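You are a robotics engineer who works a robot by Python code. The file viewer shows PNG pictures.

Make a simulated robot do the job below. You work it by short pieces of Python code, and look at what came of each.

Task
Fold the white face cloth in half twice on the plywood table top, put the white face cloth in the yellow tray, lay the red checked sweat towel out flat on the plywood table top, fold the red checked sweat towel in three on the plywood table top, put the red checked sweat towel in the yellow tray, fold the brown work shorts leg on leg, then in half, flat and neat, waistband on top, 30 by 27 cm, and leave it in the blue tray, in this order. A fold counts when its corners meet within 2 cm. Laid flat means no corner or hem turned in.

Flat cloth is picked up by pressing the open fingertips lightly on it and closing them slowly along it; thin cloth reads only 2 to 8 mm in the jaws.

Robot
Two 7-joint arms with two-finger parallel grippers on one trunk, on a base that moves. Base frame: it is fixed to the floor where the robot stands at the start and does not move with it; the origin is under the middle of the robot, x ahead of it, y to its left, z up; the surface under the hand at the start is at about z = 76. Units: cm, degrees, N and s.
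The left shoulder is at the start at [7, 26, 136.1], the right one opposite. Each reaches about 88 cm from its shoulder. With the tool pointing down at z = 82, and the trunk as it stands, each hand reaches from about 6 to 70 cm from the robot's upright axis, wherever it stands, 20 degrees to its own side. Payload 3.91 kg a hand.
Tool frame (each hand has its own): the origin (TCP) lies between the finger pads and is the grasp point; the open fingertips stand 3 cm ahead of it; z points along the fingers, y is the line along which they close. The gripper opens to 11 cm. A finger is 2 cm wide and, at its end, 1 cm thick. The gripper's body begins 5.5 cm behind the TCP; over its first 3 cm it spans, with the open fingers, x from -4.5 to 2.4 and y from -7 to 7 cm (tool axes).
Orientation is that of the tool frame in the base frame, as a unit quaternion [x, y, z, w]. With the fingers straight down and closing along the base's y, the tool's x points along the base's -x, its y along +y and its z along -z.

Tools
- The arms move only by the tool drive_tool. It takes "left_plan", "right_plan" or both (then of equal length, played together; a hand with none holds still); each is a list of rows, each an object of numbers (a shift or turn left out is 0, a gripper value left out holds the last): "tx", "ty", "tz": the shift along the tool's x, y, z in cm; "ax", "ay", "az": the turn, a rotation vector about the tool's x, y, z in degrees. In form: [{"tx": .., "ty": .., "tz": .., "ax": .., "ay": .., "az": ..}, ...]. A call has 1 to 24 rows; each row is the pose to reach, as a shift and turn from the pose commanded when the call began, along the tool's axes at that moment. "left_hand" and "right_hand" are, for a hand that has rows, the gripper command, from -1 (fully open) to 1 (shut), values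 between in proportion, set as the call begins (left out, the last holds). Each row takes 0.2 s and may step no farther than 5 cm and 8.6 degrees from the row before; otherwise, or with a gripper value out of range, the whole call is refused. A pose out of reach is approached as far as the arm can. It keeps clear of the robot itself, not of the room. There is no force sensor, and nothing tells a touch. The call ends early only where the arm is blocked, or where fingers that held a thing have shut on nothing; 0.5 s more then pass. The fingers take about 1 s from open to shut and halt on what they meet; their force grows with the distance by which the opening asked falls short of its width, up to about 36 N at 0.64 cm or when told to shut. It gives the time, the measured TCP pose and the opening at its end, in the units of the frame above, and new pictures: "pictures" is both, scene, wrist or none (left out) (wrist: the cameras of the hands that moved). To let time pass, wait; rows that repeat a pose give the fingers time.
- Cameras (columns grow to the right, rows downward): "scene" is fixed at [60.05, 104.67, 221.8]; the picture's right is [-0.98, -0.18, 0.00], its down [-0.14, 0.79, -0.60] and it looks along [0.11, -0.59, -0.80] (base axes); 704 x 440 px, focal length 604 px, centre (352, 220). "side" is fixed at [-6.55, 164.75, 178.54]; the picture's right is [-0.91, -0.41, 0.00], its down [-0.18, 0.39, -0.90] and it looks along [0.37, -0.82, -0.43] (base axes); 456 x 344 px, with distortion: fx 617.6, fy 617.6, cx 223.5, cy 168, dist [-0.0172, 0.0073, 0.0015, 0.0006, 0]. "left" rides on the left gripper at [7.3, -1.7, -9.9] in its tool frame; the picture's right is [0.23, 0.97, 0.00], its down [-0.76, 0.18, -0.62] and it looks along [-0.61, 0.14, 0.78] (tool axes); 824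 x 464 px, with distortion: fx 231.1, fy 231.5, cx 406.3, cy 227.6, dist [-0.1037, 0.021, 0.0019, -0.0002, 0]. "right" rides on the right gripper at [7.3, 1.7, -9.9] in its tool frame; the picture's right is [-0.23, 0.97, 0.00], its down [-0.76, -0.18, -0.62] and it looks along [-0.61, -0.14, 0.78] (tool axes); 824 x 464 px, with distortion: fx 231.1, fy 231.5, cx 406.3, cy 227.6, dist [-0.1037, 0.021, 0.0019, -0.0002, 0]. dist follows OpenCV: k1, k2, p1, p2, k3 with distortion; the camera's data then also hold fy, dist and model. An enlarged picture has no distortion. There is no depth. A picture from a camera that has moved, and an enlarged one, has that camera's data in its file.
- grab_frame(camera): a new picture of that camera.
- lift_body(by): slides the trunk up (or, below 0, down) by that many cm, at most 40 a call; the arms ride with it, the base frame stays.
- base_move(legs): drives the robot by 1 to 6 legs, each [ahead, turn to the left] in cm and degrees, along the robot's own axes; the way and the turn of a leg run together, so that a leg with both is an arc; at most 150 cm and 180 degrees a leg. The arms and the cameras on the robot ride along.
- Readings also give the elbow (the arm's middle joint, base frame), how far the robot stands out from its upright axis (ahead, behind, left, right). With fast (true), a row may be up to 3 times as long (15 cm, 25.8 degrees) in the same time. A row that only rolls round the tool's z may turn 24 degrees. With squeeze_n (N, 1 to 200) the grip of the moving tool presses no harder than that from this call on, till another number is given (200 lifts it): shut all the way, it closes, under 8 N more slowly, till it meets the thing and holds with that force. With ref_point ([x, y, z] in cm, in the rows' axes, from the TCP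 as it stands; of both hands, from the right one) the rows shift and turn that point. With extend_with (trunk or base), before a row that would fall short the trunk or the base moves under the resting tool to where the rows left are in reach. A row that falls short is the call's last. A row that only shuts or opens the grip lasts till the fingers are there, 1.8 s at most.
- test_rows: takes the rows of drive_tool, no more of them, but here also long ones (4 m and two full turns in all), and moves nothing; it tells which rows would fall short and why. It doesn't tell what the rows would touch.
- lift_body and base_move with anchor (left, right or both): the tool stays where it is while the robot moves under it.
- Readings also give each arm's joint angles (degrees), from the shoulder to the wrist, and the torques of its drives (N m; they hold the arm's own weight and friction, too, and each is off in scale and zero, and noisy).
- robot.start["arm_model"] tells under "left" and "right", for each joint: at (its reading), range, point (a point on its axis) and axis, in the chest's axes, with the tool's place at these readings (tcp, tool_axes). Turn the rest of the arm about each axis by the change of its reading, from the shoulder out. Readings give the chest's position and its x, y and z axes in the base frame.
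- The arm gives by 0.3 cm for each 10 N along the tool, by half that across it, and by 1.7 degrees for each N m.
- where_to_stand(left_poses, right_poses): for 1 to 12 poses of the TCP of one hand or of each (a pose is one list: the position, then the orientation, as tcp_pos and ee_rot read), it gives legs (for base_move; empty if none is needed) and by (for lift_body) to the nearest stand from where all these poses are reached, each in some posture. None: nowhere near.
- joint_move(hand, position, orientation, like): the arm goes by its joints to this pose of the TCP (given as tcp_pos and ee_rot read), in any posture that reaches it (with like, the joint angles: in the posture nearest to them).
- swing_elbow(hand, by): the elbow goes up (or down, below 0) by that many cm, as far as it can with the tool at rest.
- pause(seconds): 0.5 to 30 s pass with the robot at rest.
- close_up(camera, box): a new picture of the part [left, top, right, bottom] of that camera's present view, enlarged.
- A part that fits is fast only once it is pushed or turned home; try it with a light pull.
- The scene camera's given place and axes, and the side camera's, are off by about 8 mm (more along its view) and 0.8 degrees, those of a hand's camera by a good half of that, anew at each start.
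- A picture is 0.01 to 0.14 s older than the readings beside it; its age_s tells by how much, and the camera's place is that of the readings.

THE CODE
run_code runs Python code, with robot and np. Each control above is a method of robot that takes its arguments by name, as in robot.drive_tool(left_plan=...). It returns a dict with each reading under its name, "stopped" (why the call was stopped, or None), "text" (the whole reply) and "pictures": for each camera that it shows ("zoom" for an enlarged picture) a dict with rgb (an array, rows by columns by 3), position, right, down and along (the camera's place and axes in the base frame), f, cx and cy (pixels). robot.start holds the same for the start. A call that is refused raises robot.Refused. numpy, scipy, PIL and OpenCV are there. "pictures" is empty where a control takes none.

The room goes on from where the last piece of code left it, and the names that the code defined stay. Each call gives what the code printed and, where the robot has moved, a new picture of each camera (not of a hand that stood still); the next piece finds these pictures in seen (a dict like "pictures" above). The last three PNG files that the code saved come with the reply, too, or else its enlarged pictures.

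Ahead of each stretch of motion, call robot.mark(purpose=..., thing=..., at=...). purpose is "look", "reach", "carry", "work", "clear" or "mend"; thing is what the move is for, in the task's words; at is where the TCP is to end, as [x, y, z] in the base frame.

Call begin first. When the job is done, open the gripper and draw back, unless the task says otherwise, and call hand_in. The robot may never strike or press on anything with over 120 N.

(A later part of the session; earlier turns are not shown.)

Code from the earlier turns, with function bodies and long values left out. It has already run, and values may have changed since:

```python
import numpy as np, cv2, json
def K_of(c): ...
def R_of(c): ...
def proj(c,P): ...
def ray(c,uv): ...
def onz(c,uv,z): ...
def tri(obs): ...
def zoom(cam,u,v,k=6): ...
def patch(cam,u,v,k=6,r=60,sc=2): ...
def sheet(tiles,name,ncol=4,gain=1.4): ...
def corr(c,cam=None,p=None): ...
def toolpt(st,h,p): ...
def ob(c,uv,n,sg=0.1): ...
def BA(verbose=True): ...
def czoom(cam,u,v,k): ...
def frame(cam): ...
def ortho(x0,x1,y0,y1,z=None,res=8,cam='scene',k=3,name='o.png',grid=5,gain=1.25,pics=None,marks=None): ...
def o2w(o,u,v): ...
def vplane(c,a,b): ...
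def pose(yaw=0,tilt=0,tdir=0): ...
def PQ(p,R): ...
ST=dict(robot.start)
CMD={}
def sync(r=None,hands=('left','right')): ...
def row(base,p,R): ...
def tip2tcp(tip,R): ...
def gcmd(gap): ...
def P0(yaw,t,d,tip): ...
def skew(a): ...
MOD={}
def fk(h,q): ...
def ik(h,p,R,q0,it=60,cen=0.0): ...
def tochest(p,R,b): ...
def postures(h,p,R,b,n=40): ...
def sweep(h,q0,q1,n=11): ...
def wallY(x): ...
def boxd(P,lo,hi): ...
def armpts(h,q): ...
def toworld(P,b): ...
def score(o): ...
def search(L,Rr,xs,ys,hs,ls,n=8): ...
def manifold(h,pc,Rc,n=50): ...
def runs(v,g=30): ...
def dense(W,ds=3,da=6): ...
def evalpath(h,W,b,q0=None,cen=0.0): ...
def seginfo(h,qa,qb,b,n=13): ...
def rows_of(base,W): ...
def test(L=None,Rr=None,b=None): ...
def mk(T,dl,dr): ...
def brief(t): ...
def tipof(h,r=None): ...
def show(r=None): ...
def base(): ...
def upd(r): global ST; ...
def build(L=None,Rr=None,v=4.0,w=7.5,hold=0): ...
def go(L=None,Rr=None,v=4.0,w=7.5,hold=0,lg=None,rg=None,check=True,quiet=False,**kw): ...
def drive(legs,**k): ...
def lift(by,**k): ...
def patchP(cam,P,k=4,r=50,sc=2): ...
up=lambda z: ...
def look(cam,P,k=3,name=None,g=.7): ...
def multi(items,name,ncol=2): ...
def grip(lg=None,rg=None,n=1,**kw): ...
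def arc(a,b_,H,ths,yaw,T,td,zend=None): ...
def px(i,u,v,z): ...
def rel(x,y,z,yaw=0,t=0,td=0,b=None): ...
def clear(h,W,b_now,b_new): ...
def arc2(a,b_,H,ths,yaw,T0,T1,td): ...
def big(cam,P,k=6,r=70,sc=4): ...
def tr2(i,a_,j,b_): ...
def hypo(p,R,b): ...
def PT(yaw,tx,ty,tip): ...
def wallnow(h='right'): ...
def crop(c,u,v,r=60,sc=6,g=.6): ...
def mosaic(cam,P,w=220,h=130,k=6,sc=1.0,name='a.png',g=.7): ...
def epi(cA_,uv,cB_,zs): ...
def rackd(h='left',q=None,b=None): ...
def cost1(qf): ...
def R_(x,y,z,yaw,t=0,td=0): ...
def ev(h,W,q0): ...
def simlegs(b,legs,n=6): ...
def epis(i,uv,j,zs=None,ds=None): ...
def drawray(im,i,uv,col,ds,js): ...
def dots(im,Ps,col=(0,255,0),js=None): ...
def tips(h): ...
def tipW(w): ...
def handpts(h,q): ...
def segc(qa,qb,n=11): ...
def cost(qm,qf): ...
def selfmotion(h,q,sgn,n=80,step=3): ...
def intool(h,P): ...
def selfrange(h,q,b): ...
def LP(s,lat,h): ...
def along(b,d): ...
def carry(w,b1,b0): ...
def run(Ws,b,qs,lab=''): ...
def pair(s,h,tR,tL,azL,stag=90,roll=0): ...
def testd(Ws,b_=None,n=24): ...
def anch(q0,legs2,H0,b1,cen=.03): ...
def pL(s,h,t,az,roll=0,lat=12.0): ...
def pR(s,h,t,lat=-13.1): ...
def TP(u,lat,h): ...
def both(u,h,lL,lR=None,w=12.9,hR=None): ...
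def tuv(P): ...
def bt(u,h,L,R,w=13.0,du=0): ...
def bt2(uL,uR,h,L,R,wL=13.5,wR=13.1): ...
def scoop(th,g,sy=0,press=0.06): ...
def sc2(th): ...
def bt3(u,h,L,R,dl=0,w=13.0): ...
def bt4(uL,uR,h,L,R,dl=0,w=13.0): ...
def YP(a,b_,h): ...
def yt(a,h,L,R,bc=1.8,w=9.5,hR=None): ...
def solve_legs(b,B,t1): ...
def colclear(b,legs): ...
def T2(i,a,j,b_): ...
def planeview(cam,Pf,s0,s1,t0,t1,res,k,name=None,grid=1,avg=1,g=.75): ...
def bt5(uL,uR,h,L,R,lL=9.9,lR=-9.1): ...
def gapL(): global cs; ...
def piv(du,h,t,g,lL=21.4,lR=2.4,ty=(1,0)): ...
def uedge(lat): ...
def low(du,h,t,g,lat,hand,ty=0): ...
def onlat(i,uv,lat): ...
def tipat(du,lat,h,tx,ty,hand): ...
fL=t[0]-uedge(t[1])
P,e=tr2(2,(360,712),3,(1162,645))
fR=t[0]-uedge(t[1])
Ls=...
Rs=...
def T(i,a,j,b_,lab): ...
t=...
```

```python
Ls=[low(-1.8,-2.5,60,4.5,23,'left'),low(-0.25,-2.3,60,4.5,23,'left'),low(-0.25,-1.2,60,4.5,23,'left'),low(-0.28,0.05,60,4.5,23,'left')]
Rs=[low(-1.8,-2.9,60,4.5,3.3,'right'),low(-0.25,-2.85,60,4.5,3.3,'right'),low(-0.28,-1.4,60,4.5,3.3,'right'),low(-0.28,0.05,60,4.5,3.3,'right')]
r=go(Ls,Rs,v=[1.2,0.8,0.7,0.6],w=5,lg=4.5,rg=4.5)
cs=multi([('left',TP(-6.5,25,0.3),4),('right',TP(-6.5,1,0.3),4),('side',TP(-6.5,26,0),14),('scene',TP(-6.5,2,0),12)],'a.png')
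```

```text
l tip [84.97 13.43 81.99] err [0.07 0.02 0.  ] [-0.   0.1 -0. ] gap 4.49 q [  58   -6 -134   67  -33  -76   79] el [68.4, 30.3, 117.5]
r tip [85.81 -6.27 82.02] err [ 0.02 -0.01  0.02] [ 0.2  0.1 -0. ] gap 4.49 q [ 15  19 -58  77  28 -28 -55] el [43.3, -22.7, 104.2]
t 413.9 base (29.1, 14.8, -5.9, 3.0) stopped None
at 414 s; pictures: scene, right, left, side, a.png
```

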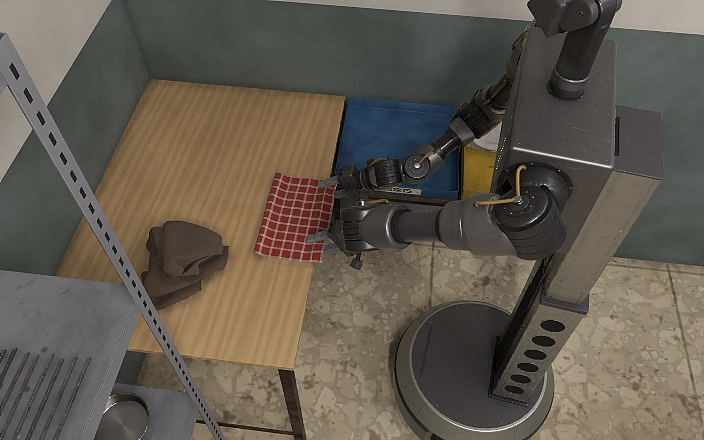

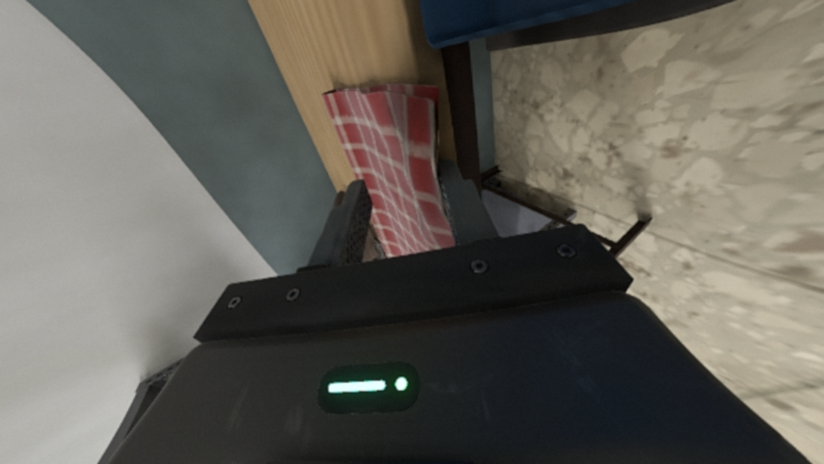

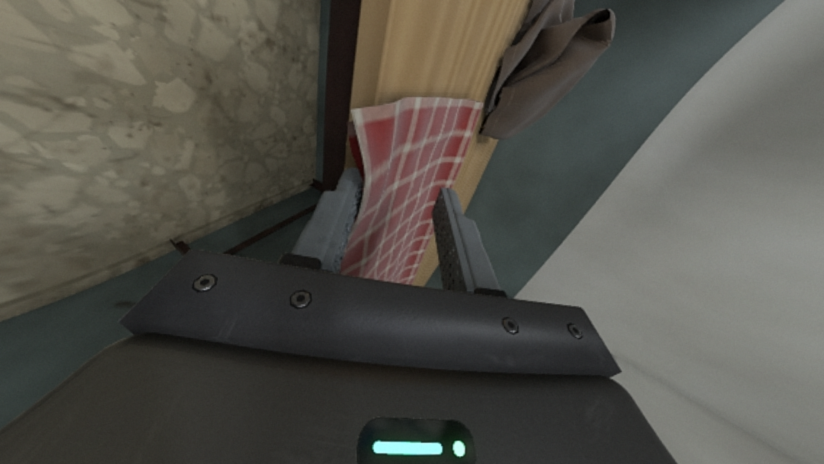

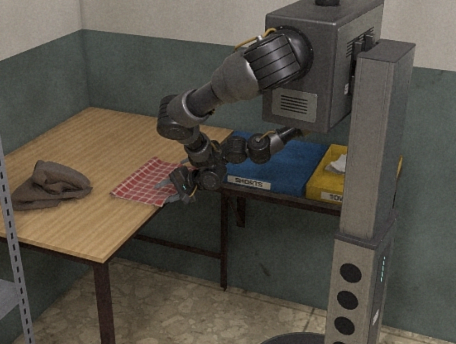

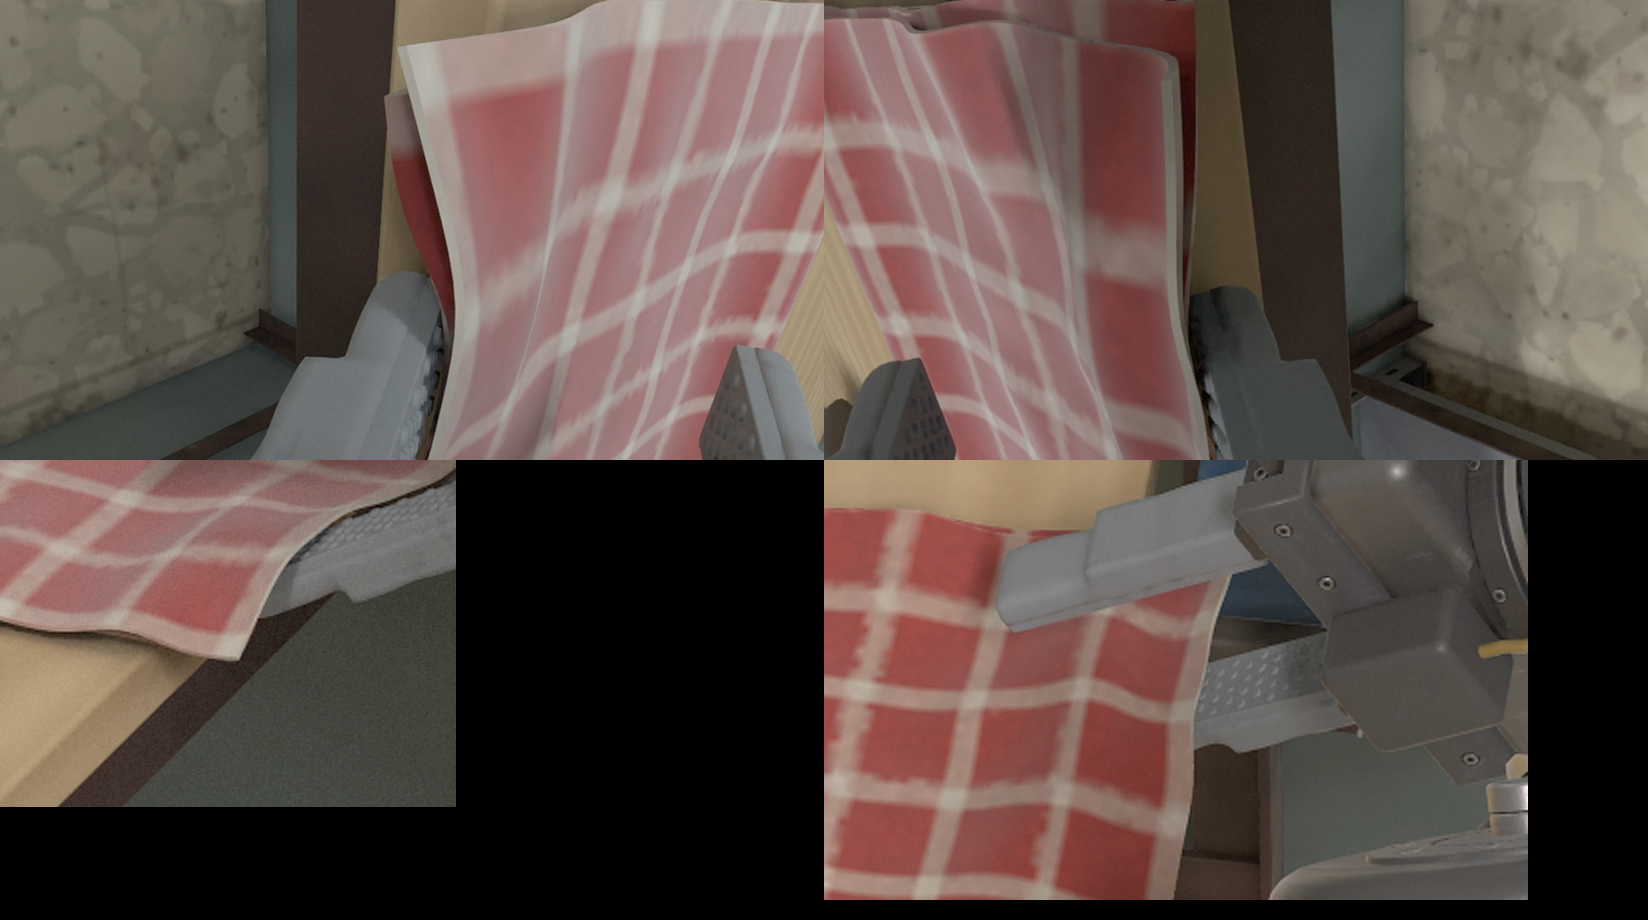

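```python
r=go([low(-0.1,0.75,60,0.4,23,'left')],[low(-0.25,1.1,60,0.4,3.3,'right')],v=0.45,w=5,lg=0,rg=0,hold=2,squeeze_n=15)
cs=multi([('left',TP(-6.5,25,0.8),4),('right',TP(-6.5,1,0.8),4),('side',TP(-6.5,26,0.5),14),('scene',TP(-6.5,2,0.5),12)],'a.png')
```

```text
l tip [84.09 13.35 80.92] err [ 0.04 -0.05 -0.  ] [ 0.2  0.1 -0. ] gap 1.64 q [  56   -7 -135   66  -32  -76   79] el [67.6, 29.9, 116.7]
r tip [84.76 -6.31 81.27] err [-0.04 -0.02  0.01] [ 0.2  0.3 -0.1] gap 1.66 q [ 14  19 -59  77  29 -27 -55] el [42.6, -22.7, 104.01]
t 415.6 base (29.1, 14.7, -5.9, 3.0) stopped None
at 416 s; pictures: scene, right, left, side, a.png
```

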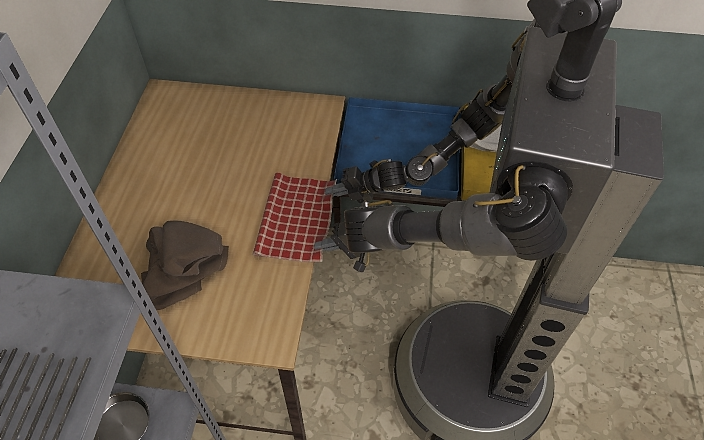

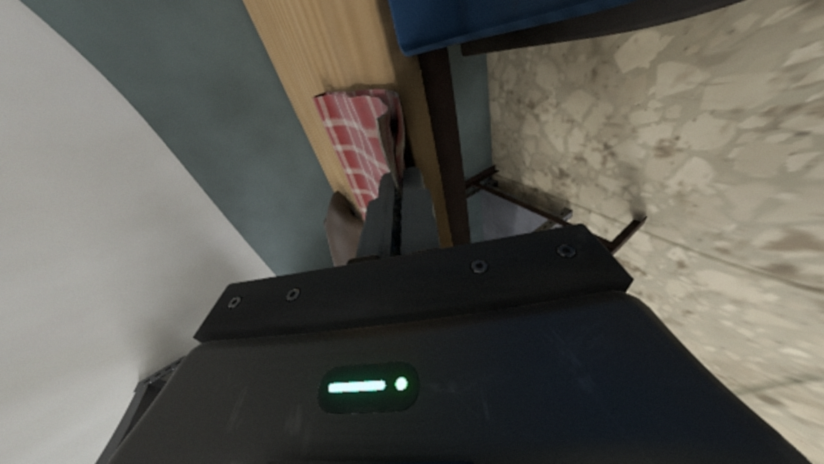

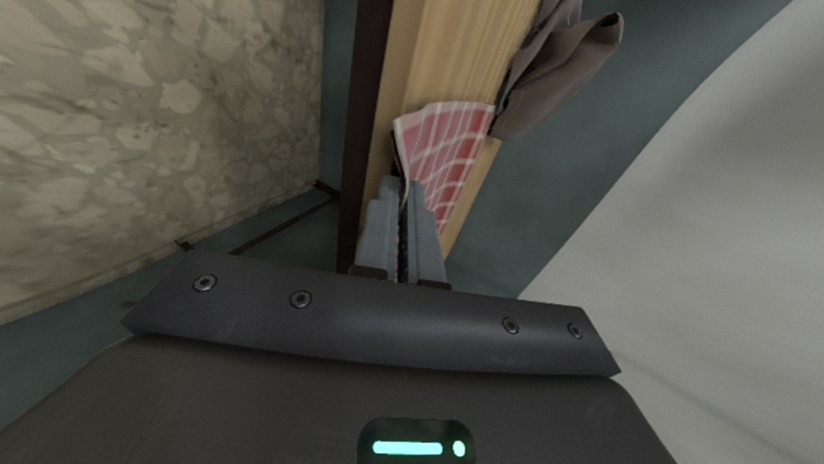

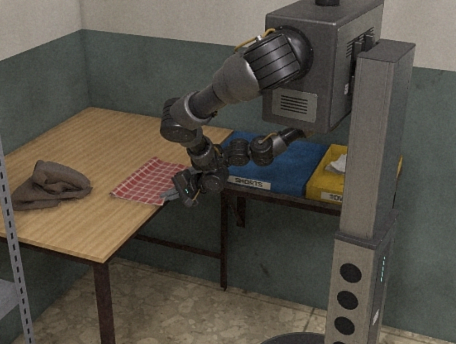

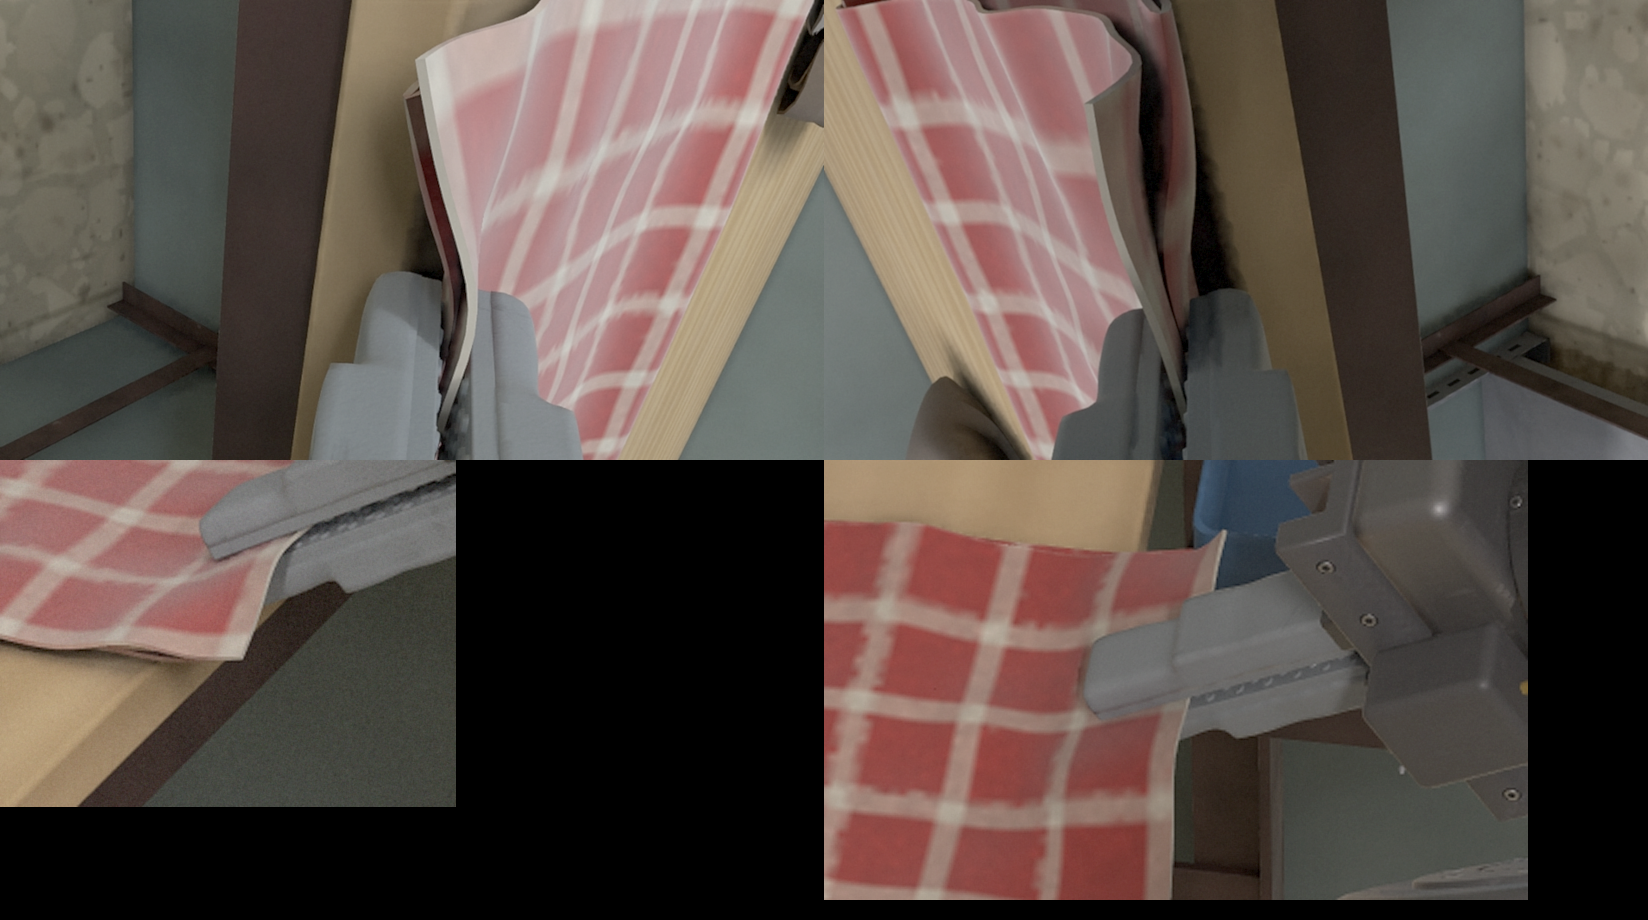

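```python
b1=base(); q0=[ST['left_joint angles'],ST['right_joint angles']]
U0=(low(1.0,5,55,0.4,23,'left'),low(1.0,5,55,0.4,3.3,'right'))
U1=(low(5,13,45,0.4,23,'left',4),low(5,13,45,0.4,3.3,'right',3))
U2=(low(9,21.5,34,0.4,23,'left',8),low(9,21.5,34,0.4,3.3,'right',6))
q2=run([(CMD['left'],CMD['right']),U0,U1,U2],b1,q0,'up')
for B in [(-2,3,-24),(-4,8,-30),(-3,12,-36),(-8,10,-30),(0,14,-40),(-8,5,-24)]:
  for lz in(3,):
    bb=B+(lz,)
    C=tuple(carry(w,b1,bb) for w in U2)
    S2=yt(16,16.5,(-30,12),(-32,12),w=9.85); M=yt(1.5,12,(-26,12),(-28,12),w=9.85); E=yt(-7.7,1.3,(-26,8),(-26,8),w=9.85)
    print(B,[np.round(tipW(c),0) for c in C])
    run([C,S2,M,E],bb,q2,'  ')
    for t1 in(15,25,35):
        lg_=solve_legs(b1,B,t1); print('    ',lg_,colclear(b1,lg_))
```

```text
up l (0.0, 11, 65, 14) [ 66  12 -75  85 -73 -54  63] el [ 74.  41. 125.] rack 35.5
up r (0.0, 27, 29, 13) [ 32   4 -22  91 -19 -87 -56] el [ 55. -15. 108.] rack 
(-2, 3, -24) [array([ 59., -18., 102.]), array([ 53., -37., 102.])]
   l (0.0, 0, 33, 7) [  37  -20 -103   59  -55  -71   91] el [ 27.   1. 111.] rack 69.8
   r (0.0, 27, 13, 13) [ -9  27 -15  98 -24 -52 -67] el [-15. -38. 105.] rack 
     [[-99.7, 15], [69.8, -33.1]] 21.6
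     [[-83.4, 25], [52.4, -43.1]] 21.3
     [[-66.5, 35], [34.3, -53.1]] 21.0
(-4, 8, -30) [array([ 54., -19., 102.]), array([ 47., -37., 102.])]
   l (0.0, 5, 33, 7) [ 36 -18 -94  53 -40 -73  72] el [ 25.   4. 111.] rack 70.9
   r (0.0, 27, 13, 13) [  4  25 -18  87 -32 -49 -67] el [-14. -34. 105.] rack 
     [[-60.5, 15], [28.2, -39.1]] 21.2
     [[-47.4, 25], [14.1, -49.1]] 20.9
     [[-33.9, 35], [-0.5, -59.1]] 19.3
(-3, 12, -36) [array([ 52., -21., 102.]), array([ 43., -39., 102.])]
   l (0.0, 2, 33, 7) [ 37 -21 -91  46 -38 -71  72] el [ 25.   4. 112.] rack 70.6
   r (0.0, 27, 13, 13) [ 13  25 -22  78 -36 -45 -69] el [-13. -31. 106.] rack 
     [[-39.0, 15], [7.1, -45.1]] 20.9
     [[-28.7, 25], [-4.0, -55.1]] 20.1
     [[-18.1, 35], [-15.5, -65.1]] 15.1
(-8, 10, -30) [array([ 50., -17., 102.]), array([ 43., -35., 102.])]
   l (0.0, 4, 33, 8) [ 38 -19 -91  47 -34 -68  63] el [ 22.   5. 112.] rack 73.3
   r (0.0, 27, 13, 13) [ 12  25 -22  79 -33 -47 -66] el [-14. -34. 106.] rack 
     [[-54.5, 15], [17.9, -39.1]] 21.1
     [[-39.6, 25], [2.0, -49.1]] 20.6
     [[-24.3, 35], [-14.3, -59.1]] 17.5
(0, 14, -40) [array([ 53., -23., 102.]), array([ 42., -40., 102.])]
   l (0.0, 0, 33, 6) [ 36 -23 -89  42 -35 -72  71] el [ 26.   3. 112.] rack 69.2
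   r (0.0, 26, 13, 13) [ 15  25 -22  75 -39 -43 -72] el [-12. -29. 106.] rack 
     [[-28.8, 15], [-0.4, -49.1]] 20.8
     [[-20.5, 25], [-9.4, -59.1]] 18.9
     [[-12.0, 35], [-18.7, -69.1]] 15.4
(-8, 5, -24) [array([ 53., -16., 102.]), array([ 47., -35., 102.])]
   l (0.0, 7, 33, 7) [ 37 -16 -95  57 -37 -71  65] el [ 23.   5. 111.] rack 73.9
   r (0.0, 27, 13, 13) [  2  26 -19  89 -28 -52 -64] el [-15. -38. 105.] rack 
     [[-92.0, 15], [55.8, -33.1]] 21.5
     [[-72.3, 25], [35.0, -43.1]] 21.2
     [[-51.9, 35], [13.5, -53.1]] 20.5
at 416 s; pictures: none, as the robot has not moved
```

```python
for B in [(-7,9,-29),(-5,8,-29)]:
  for lz in(-2,):
    bb=B+(lz,)
    C=tuple(carry(w,b1,B+(3,)) for w in U2); C=tuple((w[0]-[0,0,3-lz],w[1]) for w in C)
    S2=yt(16,16.5,(-30,12),(-32,12),w=9.85); M=yt(1.5,12,(-26,14),(-28,12),w=9.85); E=yt(-7.7,1.3,(-26,12),(-26,8),w=9.85)
    print(B,[np.round(tipW(c),0) for c in C]); run([C,S2,M,E],bb,q2,'  ')
robot.mark(purpose='carry',thing='red checked sweat towel',at=[float(x) for x in E[1][0]])
r=go([U0[0],U1[0],U2[0]],[U0[1],U1[1],U2[1]],v=[1.5,2.5,2.5],w=5)
cs=multi([('side',TP(5,13,12),3.5),('scene',TP(5,13,12),4),('left',TP(5,22,14),1.3),('right',TP(5,3,14),1.3)],'a.png')
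```

```text
(-7, 9, -29) [array([ 52., -17.,  97.]), array([ 45., -36.,  97.])]
   l (0.0, 0, 33, 10) [ 45 -18 -96  60 -60 -68  94] el [ 26.   4. 109.] rack 72.5
   r (0.0, 27, 13, 13) [  6  17  -1  91 -46 -60 -71] el [-13. -30.  98.] rack 
(-5, 8, -29) [array([ 54., -18.,  97.]), array([ 47., -37.,  97.])]
   l (0.0, 0, 33, 10) [  47  -20 -101   61  -67  -66  106] el [ 27.   2. 110.] rack 71.3
   r (0.0, 25, 13, 12) [  2  14   4  95 -47 -62 -74] el [-12. -28.  98.] rack 
l tip [ 93.24  13.67 101.62] err [ 0.01  0.01 -0.  ] [-0.2 -0.2  0. ] gap 0.29 q [ 77  12 -94  86 -65 -44  73] el [75.6, 41.0, 130.5]
r tip [ 94.15  -6.04 101.64] err [ 0.03 -0.04  0.04] [0.3 0.1 0. ] gap 0.27 q [ 31   3 -22  91 -17 -87 -59] el [55.3, -15.0, 108.3]
t 419.2 base (29.0, 14.7, -5.9, 3.0) stopped None
at 422 s; pictures: scene, right, left, side, a.png
```

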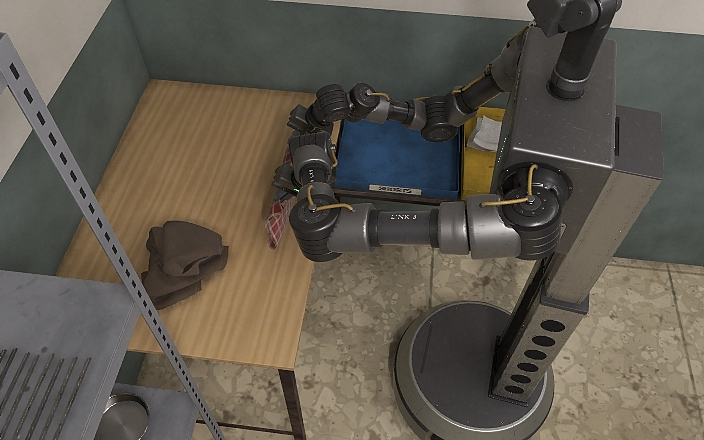

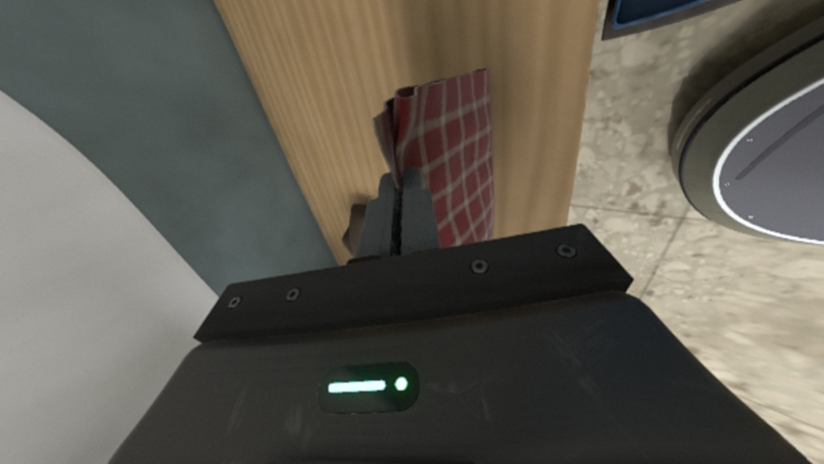

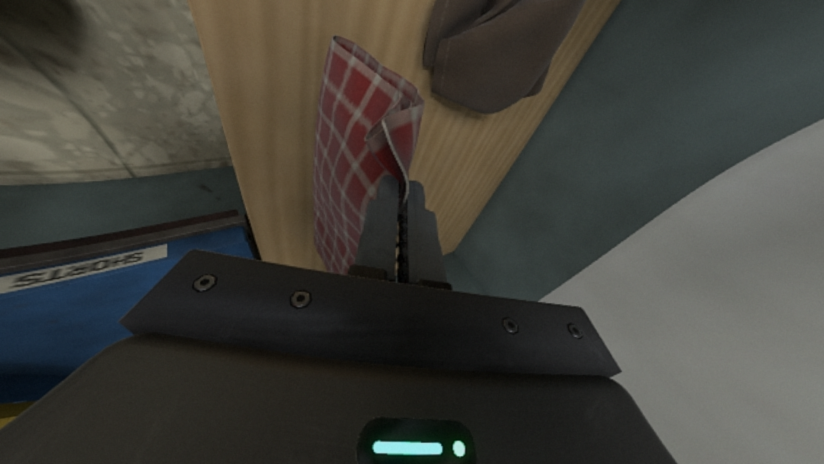

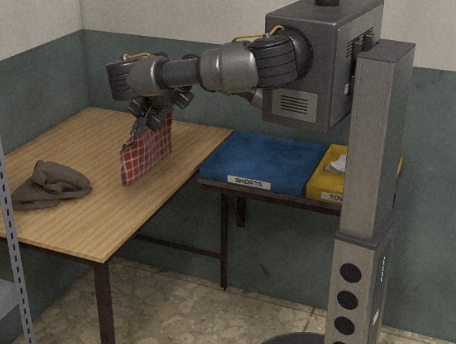

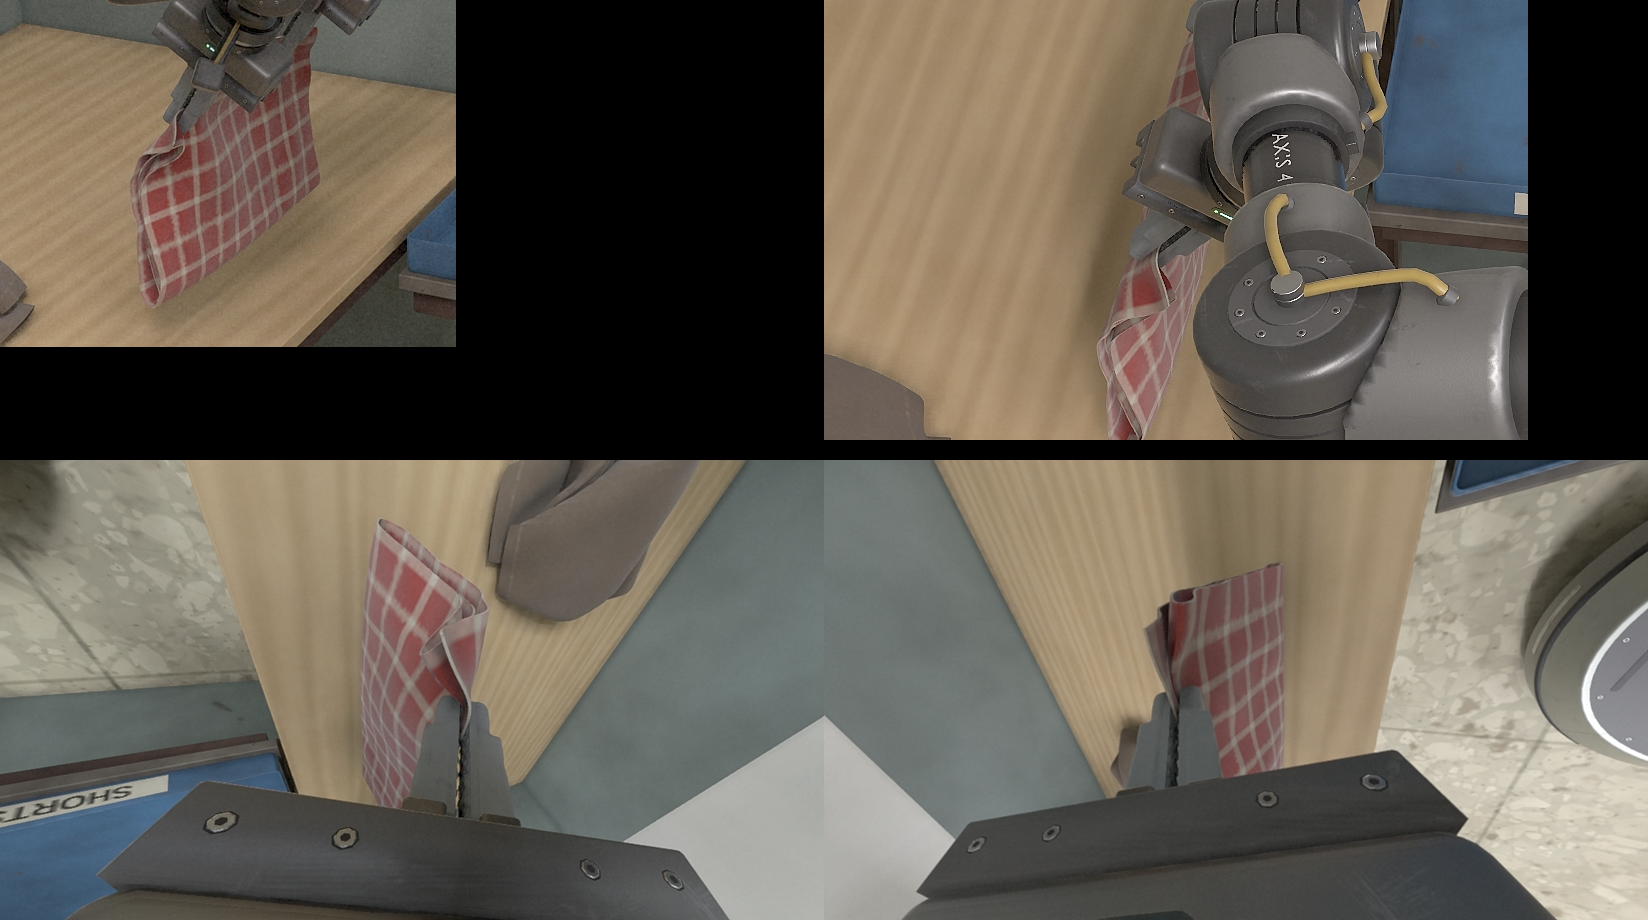

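```python
b1=base(); q2=[ST['left_joint angles'],ST['right_joint angles']]; U2=(CMD['left'],CMD['right'])
def marg(h,o):
    lo,hi=MOD[h]['rng'].T; Q=np.array([x['q'] for x in o]); return np.minimum(Q-lo,hi-Q).min(0).round().astype(int)
for B in [(-7,9,-29),(-9,8,-26),(-8,11,-33)]:
  for lz in(3,-2):
   for ly in(12,20):
    bb=B+(lz,)
    C=tuple(carry(w,b1,B+(3,)) for w in U2); C=tuple((w[0]-[0,0,3-lz],w[1]) for w in C)
    S2=yt(16,16.5,(-28,ly),(-32,12),w=9.85); M=yt(1.5,12,(-22,ly),(-28,12),w=9.85); E=yt(-7.7,1.3,(-22,ly-4),(-26,8),w=9.85)
    o=evalpath('left',[w[0] for w in(C,S2,M,E)],bb,q0=q2[0],cen=.03)
    print(B,lz,ly,score(o),marg('left',o),test([w[0] for w in(S2,M,E)],[w[1] for w in(S2,M,E)],bb)[:90])
```

```text
(-7, 9, -29) 3 12 (0.0, 4, 33, 8) [93  4 53 47 13 50 78] left hand would fall short: row 3 (row 3: the arm would meet the robot's body; short by 4.
(-7, 9, -29) 3 20 (0.0, 11, 34, 9) [93 11 49 58 19 50 88] every row is in reach
(-7, 9, -29) -2 12 (0.0, 2, 33, 10) [93  2 47 52  4 57 56] left hand would fall short: row 3 (row 3: the arm would meet the robot's body; short by 3.
(-7, 9, -29) -2 20 (0.0, 9, 34, 10) [93 10 52 58  9 49 64] every row is in reach
(-9, 8, -26) 3 12 (0.0, 4, 33, 8) [93  4 53 46 17 51 86] left hand would fall short: row 3 (row 3: the arm would meet the robot's body; short by 4.
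(-9, 8, -26) 3 20 (0.0, 11, 34, 9) [93 11 49 57 19 52 93] every row is in reach
(-9, 8, -26) -2 12 (0.0, 3, 33, 10) [93  3 52 53  6 54 65] left hand would fall short: row 3 (row 3: the arm would meet the robot's body; short by 3.
(-9, 8, -26) -2 20 (0.0, 11, 34, 10) [93 11 53 58 13 49 74] every row is in reach
(-8, 11, -33) 3 12 (0.0, 5, 33, 9) [93  5 53 44 13 52 78] left hand would fall short: row 3 (row 3: the arm would meet the robot's body; short by 3.
(-8, 11, -33) 3 20 (0.0, 12, 34, 9) [93 12 52 56 19 51 87] every row is in reach
(-8, 11, -33) -2 12 (0.0, 3, 33, 11) [93  3 49 50  5 58 56] left hand would fall short: row 3 (row 3: the arm would meet the robot's body; short by 1.
(-8, 11, -33) -2 20 (0.0, 10, 34, 11) [93 12 53 58 10 50 65] every row is in reach
at 422 s; pictures: scene, side
```

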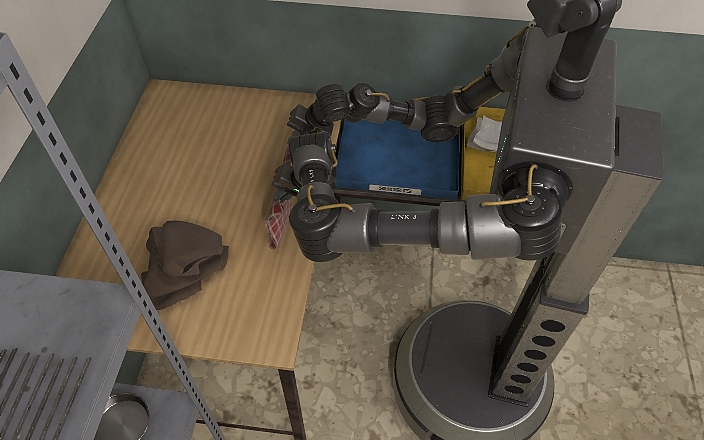

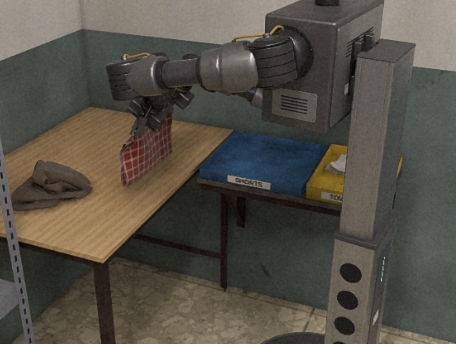

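```python
res=[]
for x in(-9,-4,1):
  for y in(2,6,10):
    for hd in(-28,-36,-44):
        B=(x,y,hd); bb=B+(3,)
        C=tuple(carry(w,b1,bb) for w in U2)
        S2=yt(16,16.5,(-30,16),(-34,16),w=9.85); M=yt(1.5,12,(-24,14),(-28,12),w=9.85); E=yt(-7.7,1.3,(-24,8),(-26,8),w=9.85)
        sc_=[]
        for i,h in enumerate(('left','right')):
            o=evalpath(h,[w[i] for w in(C,S2,M,E)],bb,q0=q2[i],cen=.03); sc_.append(score(o))
        res.append((min(sc_[0][1],sc_[1][1]),B,sc_,np.round(tipW(C[0])),np.round(tipW(C[1]))))
res.sort(key=lambda r:-r[0])
for r_ in res[:10]:
    bb=r_[1]+(3,); print(r_,test([w[0] for w in(S2,M,E)],[w[1] for w in(S2,M,E)],bb)[:60])
```

```text
(10, (-9, 10, -36), [(0.0, 10, 33, 9), (0.0, 25, 13, 13)], array([ 46., -23., 102.]), array([ 37., -41., 102.])) every row is in reach
(9, (-9, 6, -28), [(0.0, 9, 33, 9), (0.0, 26, 13, 13)], array([ 50., -19., 102.]), array([ 44., -38., 102.])) every row is in reach
(7, (-9, 2, -28), [(0.0, 7, 33, 10), (0.0, 26, 12, 13)], array([ 50., -23., 102.]), array([ 44., -42., 102.])) every row is in reach
(5, (-9, 6, -36), [(0.0, 5, 30, 10), (0.0, 24, 13, 13)], array([ 46., -27., 102.]), array([ 37., -45., 102.])) every row is in reach
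(5, (-4, 6, -28), [(0.0, 5, 33, 7), (0.0, 26, 13, 13)], array([ 55., -19., 102.]), array([ 49., -38., 102.])) left hand would fall short: row 3 (row 3: the arm would meet
(4, (-9, 10, -44), [(0.0, 4, 27, 11), (0.0, 10, 12, 13)], array([ 41., -30., 102.]), array([ 29., -46., 102.])) every row is in reach
(4, (-4, 10, -36), [(0.0, 4, 33, 8), (0.0, 26, 13, 13)], array([ 51., -23., 102.]), array([ 42., -41., 102.])) left hand would fall short: row 3 (row 3: the arm would meet
(3, (-9, 2, -36), [(0.0, 3, 26, 12), (0.0, 23, 9, 13)], array([ 46., -31., 102.]), array([ 37., -49., 102.])) every row is in reach
(2, (-9, 6, -44), [(0.0, 2, 23, 12), (0.0, 12, 8, 13)], array([ 41., -34., 102.]), array([ 29., -50., 102.])) every row is in reach
(2, (-9, 10, -28), [(0.0, 2, 33, 8), (0.0, 26, 13, 13)], array([ 50., -15., 102.]), array([ 44., -34., 102.])) left hand would fall short: row 3 (row 3: the arm would meet
at 422 s; pictures: scene, side
```

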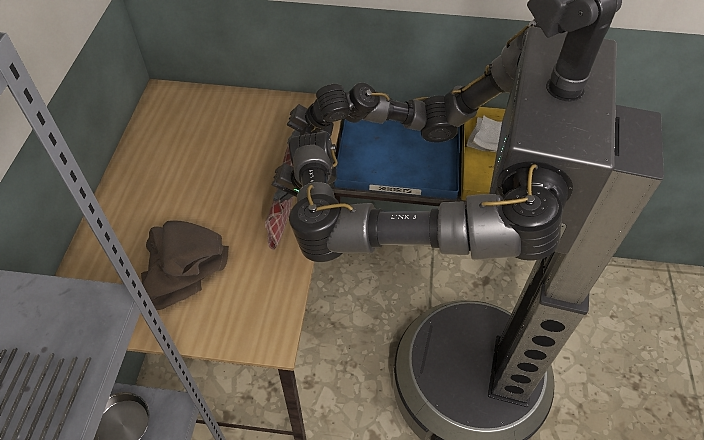

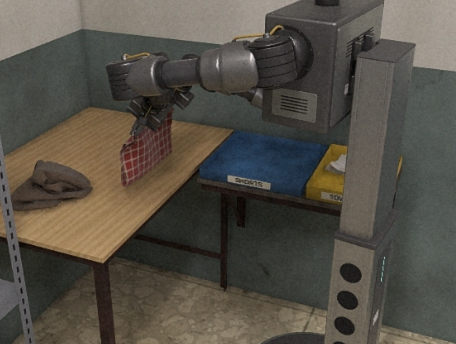

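```python
B=(-10,7,-30)
for t1 in(26,28,30,32): print(t1,solve_legs(b1,B,t1),colclear(b1,solve_legs(b1,B,t1)))
lg_=solve_legs(b1,B,30)
r=drive(lg_)
cs=multi([('side',[45,-30,92],3.5),('scene',[45,-30,92],4)],'a.png')
```

```text
26 [[-53.3, 26], [13.9, -50.1]] 21.0
28 [[-50.2, 28], [10.6, -52.1]] 20.9
30 [[-47.0, 30], [7.1, -54.1]] 20.7
32 [[-43.8, 32], [3.7, -56.1]] 20.6
l tip [ 48.14 -19.61 101.59] err [0. 0. 0.] [0. 0. 0.] gap 0.29 q [ 77  12 -95  87 -64 -44  73] el [43.1, 12.5, 130.7]
r tip [ 40.96 -37.95 101.57] err [0. 0. 0.] [0. 0. 0.] gap 0.29 q [ 31   4 -23  91 -17 -87 -58] el [1.7, -30.9, 108.4]
t 427.3 base (-10.2, 7.2, -29.6, 3.1) stopped None
at 428 s; pictures: scene, right, left, side, a.png
```

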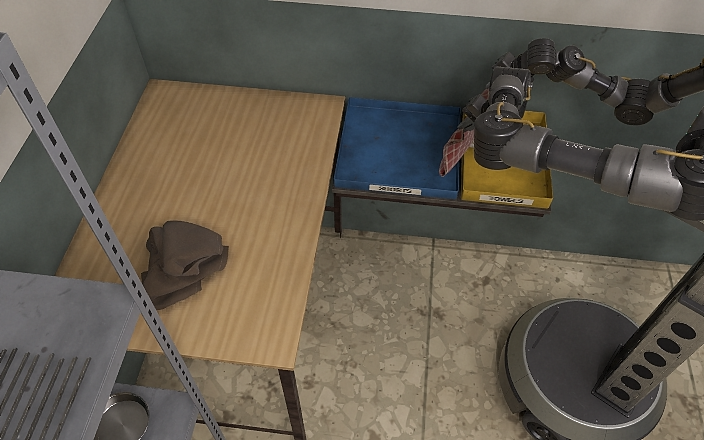

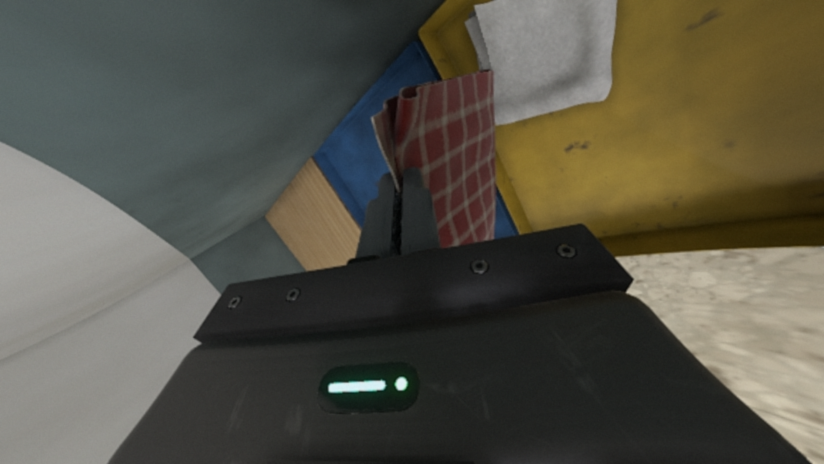

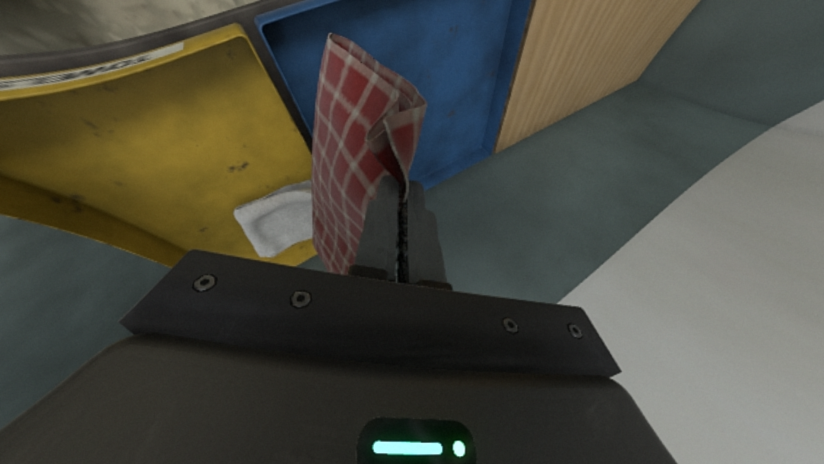

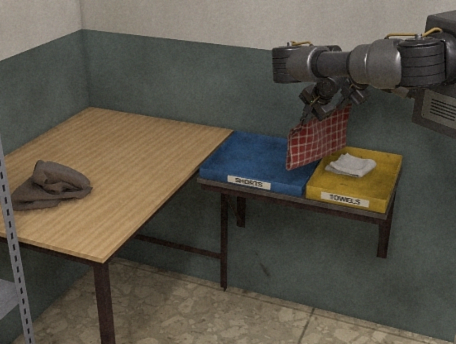

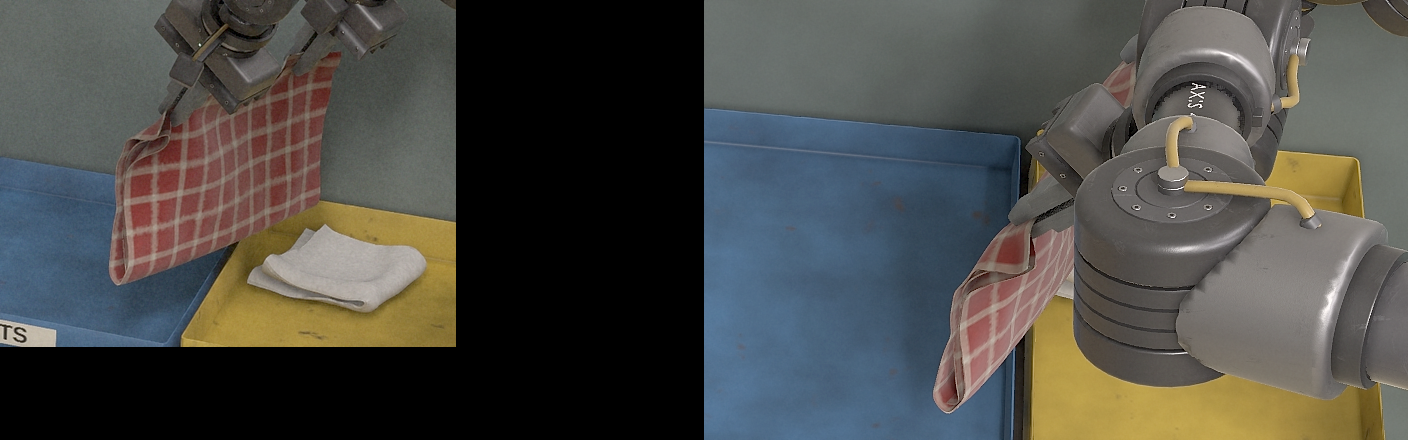

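```python
def yw(a,h,L,R): return yt(a,h,L,R,bc=1.8,w=9.85)
S1=yw(18.5,24,(-32,14),(-34,14)); S2=yw(17.3,20,(-30,16),(-34,16)); S3=yw(10,17,(-27,15),(-32,14)); S4=yw(4,13,(-25,14),(-29,12)); S5=yw(-1,9.5,(-24,12),(-28,11))
S6=yw(-4.8,5.5,(-24,10),(-27,9)); E=yw(-7.7,1.5,(-24,8),(-26,8))
q0=[ST['left_joint angles'],ST['right_joint angles']]
run([(CMD['left'],CMD['right']),S1,S2,S3,S4,S5,S6,E],base(),q0); print(testd([S1,S2,S3,S4,S5,S6,E]))
P_=[S1,S2,S3,S4,S5]
r=go([w[0] for w in P_],[w[1] for w in P_],v=[2.5,2,2,1.8,1.6],w=5)
cs=multi([('side',[36,-30,81],4.5),('scene',[36,-30,81],5),('left',YP(6,12,3),1.6),('right',YP(6,-9,3),1.6)],'a.png')
```

```text
l (0.0, 9, 33, 9) [ 41 -14 -93  54 -45 -65  75] el [ 23.   4. 112.] rack 75.8
 r (0.0, 26, 13, 13) [ 14  24 -27  79 -30 -49 -63] el [-14. -36. 106.] rack 
every row is in reach
l tip [ 30.26 -22.59  85.63] err [ 0.03 -0.09 -0.07] [ 0.  -0.1 -0.4] gap 0.29 q [ 56  -8 -96  69 -66 -57  99] el [31.3, 4.0, 118.3]
r tip [ 31.05 -42.25  85.65] err [ 0.02 -0.06 -0.06] [-0.1 -0.2 -0.2] gap 0.27 q [ 18  16 -18  85 -32 -63 -69] el [-9.2, -33.89, 105.2]
t 432.6 base (-10.2, 7.2, -29.6, 3.1) stopped None
at 433 s; pictures: scene, right, left, side, a.png
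```

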